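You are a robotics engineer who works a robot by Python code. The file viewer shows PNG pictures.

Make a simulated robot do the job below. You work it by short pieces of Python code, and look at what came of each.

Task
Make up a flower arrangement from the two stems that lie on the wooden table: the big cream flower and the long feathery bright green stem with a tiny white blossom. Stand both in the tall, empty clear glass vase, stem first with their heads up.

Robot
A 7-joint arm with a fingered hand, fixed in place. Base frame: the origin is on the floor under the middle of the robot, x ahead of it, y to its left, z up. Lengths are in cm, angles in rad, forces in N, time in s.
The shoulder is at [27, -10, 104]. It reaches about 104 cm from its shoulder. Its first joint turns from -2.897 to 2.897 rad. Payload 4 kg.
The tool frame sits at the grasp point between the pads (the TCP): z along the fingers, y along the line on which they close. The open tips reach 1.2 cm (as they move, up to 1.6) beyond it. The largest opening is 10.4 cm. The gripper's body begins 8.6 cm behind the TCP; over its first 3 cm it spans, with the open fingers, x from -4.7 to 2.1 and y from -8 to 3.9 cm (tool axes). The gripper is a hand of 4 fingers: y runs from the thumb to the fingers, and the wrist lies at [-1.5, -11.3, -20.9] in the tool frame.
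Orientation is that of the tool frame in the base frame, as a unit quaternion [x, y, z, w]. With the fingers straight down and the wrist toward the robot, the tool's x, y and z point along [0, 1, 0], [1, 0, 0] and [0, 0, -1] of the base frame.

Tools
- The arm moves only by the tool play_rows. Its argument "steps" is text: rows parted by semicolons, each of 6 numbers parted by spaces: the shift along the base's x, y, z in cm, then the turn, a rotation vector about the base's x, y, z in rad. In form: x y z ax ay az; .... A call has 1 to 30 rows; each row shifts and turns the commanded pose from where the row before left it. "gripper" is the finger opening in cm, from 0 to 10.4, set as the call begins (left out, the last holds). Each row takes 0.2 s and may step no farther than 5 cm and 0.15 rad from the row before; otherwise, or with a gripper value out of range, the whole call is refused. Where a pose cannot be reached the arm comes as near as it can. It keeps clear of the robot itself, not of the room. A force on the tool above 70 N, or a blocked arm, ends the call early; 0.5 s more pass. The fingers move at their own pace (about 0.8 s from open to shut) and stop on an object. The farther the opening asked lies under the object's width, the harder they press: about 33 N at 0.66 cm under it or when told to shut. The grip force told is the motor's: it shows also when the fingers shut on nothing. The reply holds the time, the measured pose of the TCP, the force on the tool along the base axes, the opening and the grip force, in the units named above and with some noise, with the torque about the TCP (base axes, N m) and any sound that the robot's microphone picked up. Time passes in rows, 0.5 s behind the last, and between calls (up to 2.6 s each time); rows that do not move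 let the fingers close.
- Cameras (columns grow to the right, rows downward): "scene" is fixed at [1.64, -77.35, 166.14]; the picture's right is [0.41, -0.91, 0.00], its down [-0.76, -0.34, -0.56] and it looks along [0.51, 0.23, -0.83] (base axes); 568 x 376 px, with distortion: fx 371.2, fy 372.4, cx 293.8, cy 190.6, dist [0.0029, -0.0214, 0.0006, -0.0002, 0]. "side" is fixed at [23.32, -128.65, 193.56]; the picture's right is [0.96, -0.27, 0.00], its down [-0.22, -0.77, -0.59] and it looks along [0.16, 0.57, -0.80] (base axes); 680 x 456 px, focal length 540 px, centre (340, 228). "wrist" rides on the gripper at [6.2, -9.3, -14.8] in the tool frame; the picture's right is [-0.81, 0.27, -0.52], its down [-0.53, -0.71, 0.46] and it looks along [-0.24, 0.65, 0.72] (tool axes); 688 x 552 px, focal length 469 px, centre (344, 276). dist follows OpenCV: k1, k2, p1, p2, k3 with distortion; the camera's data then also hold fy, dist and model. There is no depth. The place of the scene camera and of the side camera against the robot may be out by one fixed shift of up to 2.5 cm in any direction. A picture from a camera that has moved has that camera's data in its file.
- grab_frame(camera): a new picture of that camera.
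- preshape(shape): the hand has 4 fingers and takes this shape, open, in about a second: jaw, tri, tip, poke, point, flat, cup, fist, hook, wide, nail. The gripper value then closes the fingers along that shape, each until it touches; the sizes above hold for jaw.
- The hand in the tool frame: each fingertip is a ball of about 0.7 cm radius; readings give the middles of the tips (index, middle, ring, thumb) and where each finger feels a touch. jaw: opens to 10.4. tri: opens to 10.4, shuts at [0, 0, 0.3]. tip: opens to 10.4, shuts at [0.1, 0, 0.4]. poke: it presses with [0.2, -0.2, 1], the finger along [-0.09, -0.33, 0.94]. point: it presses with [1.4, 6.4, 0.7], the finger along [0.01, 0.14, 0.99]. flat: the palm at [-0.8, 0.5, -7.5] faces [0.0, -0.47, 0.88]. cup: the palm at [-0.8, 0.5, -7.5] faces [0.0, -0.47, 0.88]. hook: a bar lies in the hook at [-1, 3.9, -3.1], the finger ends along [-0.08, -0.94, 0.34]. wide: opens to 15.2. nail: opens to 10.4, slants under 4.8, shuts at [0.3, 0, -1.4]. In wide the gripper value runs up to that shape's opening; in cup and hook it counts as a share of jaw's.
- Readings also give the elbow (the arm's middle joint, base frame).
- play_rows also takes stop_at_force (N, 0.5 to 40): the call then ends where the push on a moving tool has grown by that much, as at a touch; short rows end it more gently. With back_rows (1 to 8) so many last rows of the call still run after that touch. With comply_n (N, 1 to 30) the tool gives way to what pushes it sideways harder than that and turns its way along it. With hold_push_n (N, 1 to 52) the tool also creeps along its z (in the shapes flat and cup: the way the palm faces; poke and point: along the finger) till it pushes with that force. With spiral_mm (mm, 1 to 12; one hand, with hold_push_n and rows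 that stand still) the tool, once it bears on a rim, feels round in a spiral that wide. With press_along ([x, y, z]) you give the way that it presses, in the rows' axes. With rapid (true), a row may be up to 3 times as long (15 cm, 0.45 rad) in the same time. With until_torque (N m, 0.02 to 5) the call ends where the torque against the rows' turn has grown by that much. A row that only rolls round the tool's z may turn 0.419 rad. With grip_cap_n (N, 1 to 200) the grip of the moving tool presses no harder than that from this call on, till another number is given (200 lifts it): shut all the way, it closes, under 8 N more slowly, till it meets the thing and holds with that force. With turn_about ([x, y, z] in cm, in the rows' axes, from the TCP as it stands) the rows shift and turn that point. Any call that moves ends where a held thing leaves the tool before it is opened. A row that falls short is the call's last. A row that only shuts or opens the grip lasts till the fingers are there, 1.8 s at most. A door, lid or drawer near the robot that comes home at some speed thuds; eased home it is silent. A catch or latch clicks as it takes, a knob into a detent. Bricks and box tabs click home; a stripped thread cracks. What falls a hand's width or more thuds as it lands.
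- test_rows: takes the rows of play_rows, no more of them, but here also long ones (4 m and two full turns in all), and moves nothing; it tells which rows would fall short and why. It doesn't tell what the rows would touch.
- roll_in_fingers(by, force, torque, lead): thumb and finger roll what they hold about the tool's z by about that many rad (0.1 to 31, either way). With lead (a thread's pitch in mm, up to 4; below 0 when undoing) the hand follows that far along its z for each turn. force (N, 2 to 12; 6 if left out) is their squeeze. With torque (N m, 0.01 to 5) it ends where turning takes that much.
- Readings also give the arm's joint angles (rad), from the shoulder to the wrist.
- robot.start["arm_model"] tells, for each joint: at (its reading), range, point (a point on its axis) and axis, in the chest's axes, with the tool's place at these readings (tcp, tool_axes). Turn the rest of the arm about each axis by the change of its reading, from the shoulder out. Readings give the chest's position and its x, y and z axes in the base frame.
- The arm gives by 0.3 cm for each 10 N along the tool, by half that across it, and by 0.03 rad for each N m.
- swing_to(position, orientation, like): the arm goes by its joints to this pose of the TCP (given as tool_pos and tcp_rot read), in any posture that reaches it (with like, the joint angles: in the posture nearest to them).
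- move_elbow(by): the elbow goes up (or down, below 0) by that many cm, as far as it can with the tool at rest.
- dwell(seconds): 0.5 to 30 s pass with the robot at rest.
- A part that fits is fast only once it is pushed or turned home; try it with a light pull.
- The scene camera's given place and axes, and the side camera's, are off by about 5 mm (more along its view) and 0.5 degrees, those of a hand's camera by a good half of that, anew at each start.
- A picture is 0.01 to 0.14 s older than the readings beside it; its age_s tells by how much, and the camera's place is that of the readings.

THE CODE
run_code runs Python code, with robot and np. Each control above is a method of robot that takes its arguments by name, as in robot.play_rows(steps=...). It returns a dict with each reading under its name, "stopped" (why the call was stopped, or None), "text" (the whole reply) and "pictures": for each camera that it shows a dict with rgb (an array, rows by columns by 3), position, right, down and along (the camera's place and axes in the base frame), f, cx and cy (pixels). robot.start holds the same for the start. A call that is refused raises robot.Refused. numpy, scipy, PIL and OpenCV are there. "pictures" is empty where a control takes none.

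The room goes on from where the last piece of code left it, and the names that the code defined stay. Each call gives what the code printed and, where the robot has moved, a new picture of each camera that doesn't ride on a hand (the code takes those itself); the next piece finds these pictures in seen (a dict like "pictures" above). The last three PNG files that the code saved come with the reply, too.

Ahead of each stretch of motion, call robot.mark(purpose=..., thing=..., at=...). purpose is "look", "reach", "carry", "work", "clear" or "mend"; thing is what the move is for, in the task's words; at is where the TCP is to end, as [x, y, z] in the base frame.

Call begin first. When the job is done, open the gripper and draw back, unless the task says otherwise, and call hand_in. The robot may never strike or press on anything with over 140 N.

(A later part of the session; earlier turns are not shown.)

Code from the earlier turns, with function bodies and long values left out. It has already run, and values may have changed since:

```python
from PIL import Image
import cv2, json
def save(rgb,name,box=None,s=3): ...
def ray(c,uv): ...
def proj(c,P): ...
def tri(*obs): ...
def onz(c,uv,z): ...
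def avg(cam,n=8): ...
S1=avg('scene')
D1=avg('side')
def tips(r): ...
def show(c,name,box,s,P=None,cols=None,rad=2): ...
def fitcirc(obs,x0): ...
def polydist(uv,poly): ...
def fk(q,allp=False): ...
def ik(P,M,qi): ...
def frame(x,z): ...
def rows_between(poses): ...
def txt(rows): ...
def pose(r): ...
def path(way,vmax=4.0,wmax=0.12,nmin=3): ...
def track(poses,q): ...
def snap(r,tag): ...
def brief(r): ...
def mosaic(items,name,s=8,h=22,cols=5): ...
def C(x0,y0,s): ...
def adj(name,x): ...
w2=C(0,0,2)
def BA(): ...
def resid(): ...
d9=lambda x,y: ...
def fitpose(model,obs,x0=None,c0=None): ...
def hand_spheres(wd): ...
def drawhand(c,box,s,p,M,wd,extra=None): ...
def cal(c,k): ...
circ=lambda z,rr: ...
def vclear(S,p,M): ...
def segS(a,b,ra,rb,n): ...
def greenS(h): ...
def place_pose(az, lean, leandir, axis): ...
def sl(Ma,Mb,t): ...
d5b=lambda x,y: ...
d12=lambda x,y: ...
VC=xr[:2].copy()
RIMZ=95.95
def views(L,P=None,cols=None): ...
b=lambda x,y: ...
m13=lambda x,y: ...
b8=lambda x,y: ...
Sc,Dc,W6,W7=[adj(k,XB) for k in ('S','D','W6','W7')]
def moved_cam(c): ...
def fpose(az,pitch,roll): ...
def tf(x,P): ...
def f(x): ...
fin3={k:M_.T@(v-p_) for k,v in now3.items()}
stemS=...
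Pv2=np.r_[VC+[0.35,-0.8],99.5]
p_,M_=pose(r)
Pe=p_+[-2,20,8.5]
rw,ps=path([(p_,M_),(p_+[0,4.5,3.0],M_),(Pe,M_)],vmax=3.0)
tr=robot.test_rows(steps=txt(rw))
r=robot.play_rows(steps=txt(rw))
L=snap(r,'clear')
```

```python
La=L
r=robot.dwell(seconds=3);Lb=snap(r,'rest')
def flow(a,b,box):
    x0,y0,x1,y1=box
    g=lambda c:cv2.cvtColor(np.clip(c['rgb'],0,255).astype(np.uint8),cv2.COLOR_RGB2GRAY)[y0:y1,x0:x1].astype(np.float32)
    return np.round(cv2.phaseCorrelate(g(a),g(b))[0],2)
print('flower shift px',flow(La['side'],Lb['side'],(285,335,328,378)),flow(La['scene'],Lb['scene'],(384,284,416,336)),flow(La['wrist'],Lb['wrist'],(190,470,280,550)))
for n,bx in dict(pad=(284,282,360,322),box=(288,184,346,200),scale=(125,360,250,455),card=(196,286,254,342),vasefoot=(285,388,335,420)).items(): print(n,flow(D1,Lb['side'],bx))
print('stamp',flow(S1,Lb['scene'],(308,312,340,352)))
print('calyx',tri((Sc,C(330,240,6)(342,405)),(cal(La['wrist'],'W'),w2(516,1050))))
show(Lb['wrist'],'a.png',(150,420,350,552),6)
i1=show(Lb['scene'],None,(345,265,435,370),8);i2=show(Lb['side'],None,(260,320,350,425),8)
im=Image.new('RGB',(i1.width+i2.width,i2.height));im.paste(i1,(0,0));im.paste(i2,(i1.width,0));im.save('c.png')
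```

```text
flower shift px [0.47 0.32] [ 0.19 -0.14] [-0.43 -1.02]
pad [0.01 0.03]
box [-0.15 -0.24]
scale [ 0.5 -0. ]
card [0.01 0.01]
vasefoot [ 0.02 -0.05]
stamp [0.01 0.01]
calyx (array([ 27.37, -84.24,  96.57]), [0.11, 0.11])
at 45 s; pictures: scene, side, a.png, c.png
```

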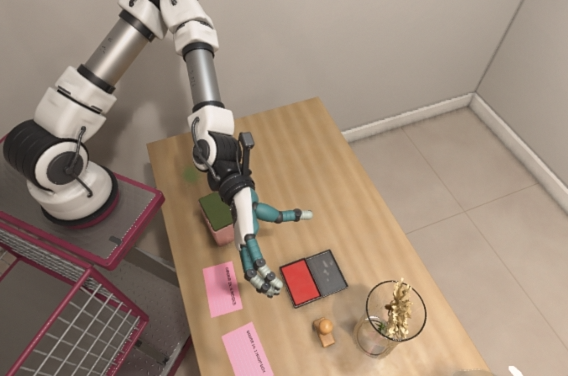

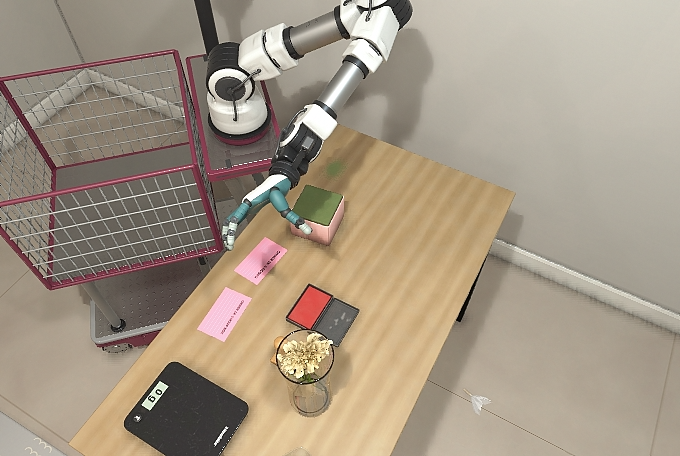

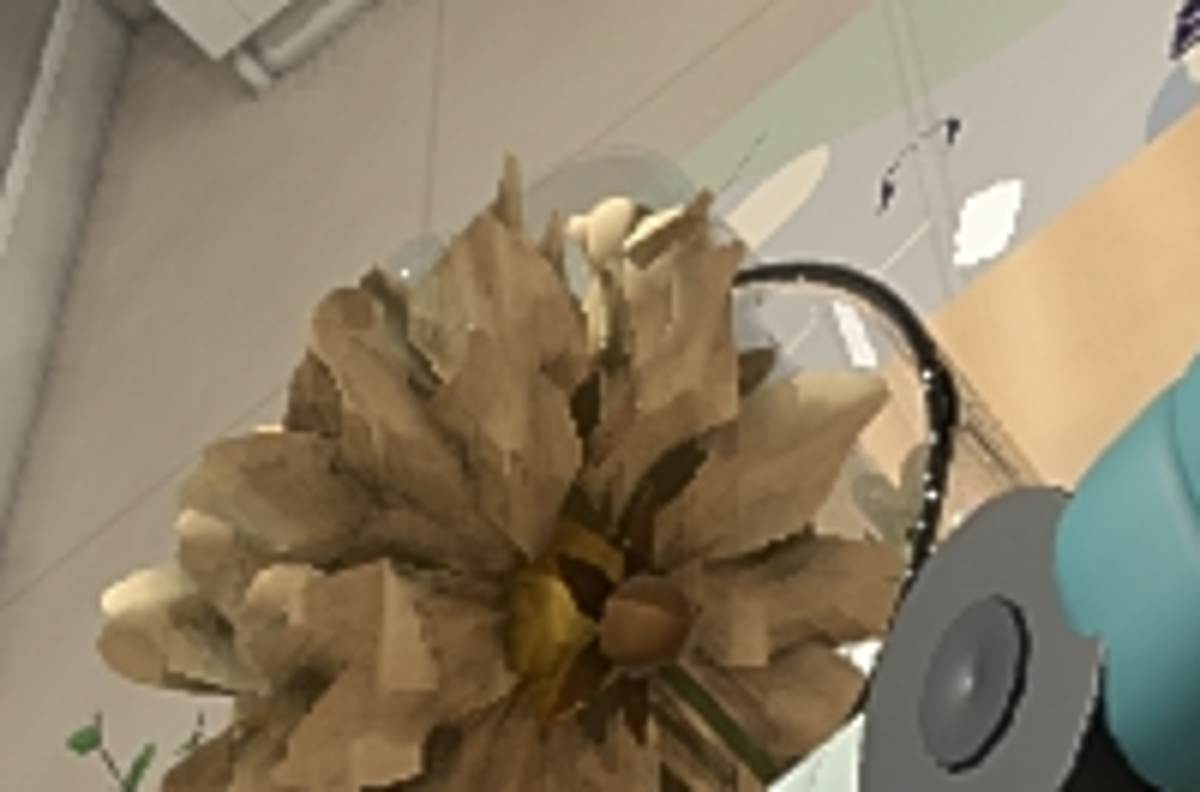

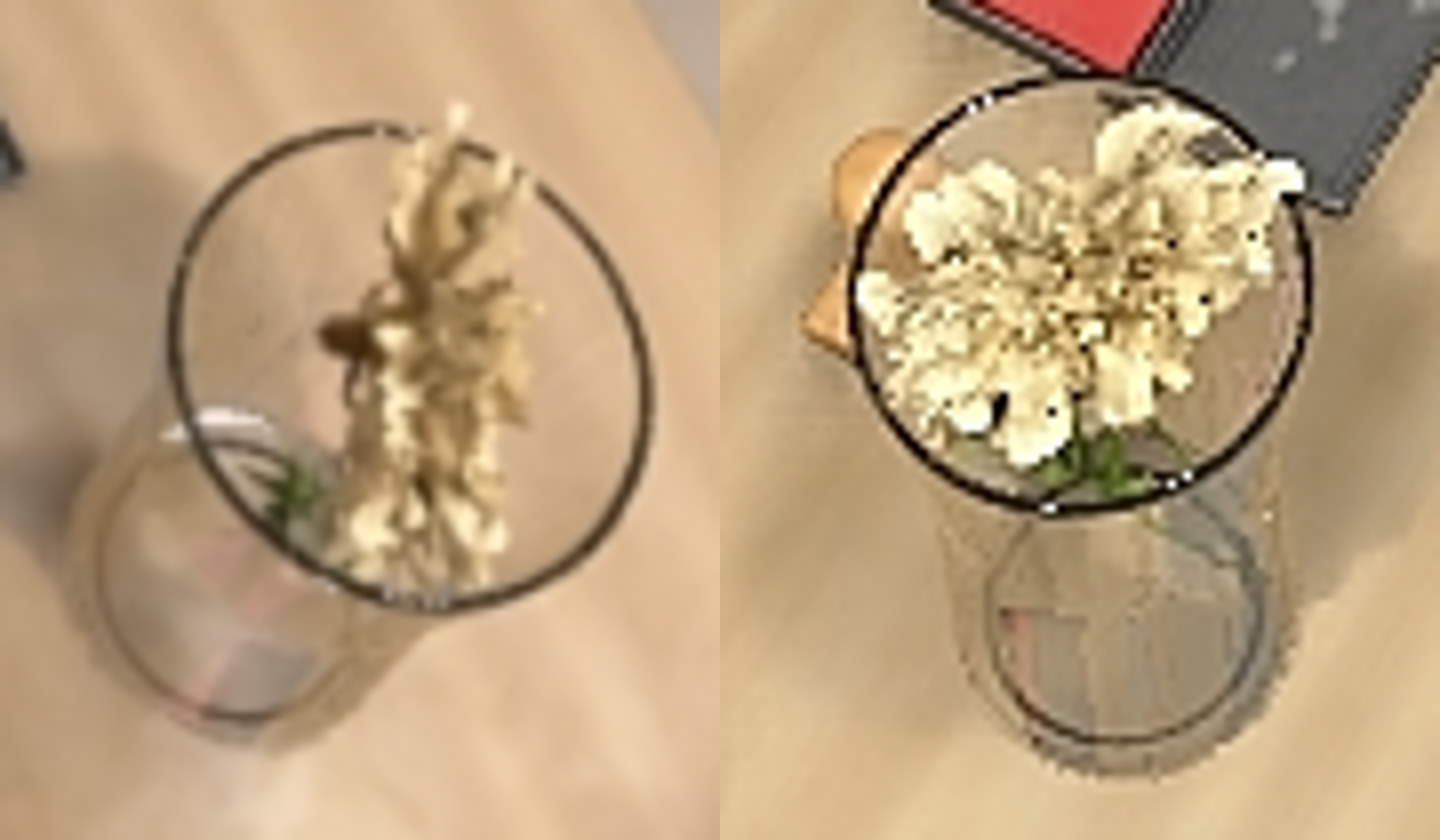

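Request:
hand_in()

```text
Handed in.
```

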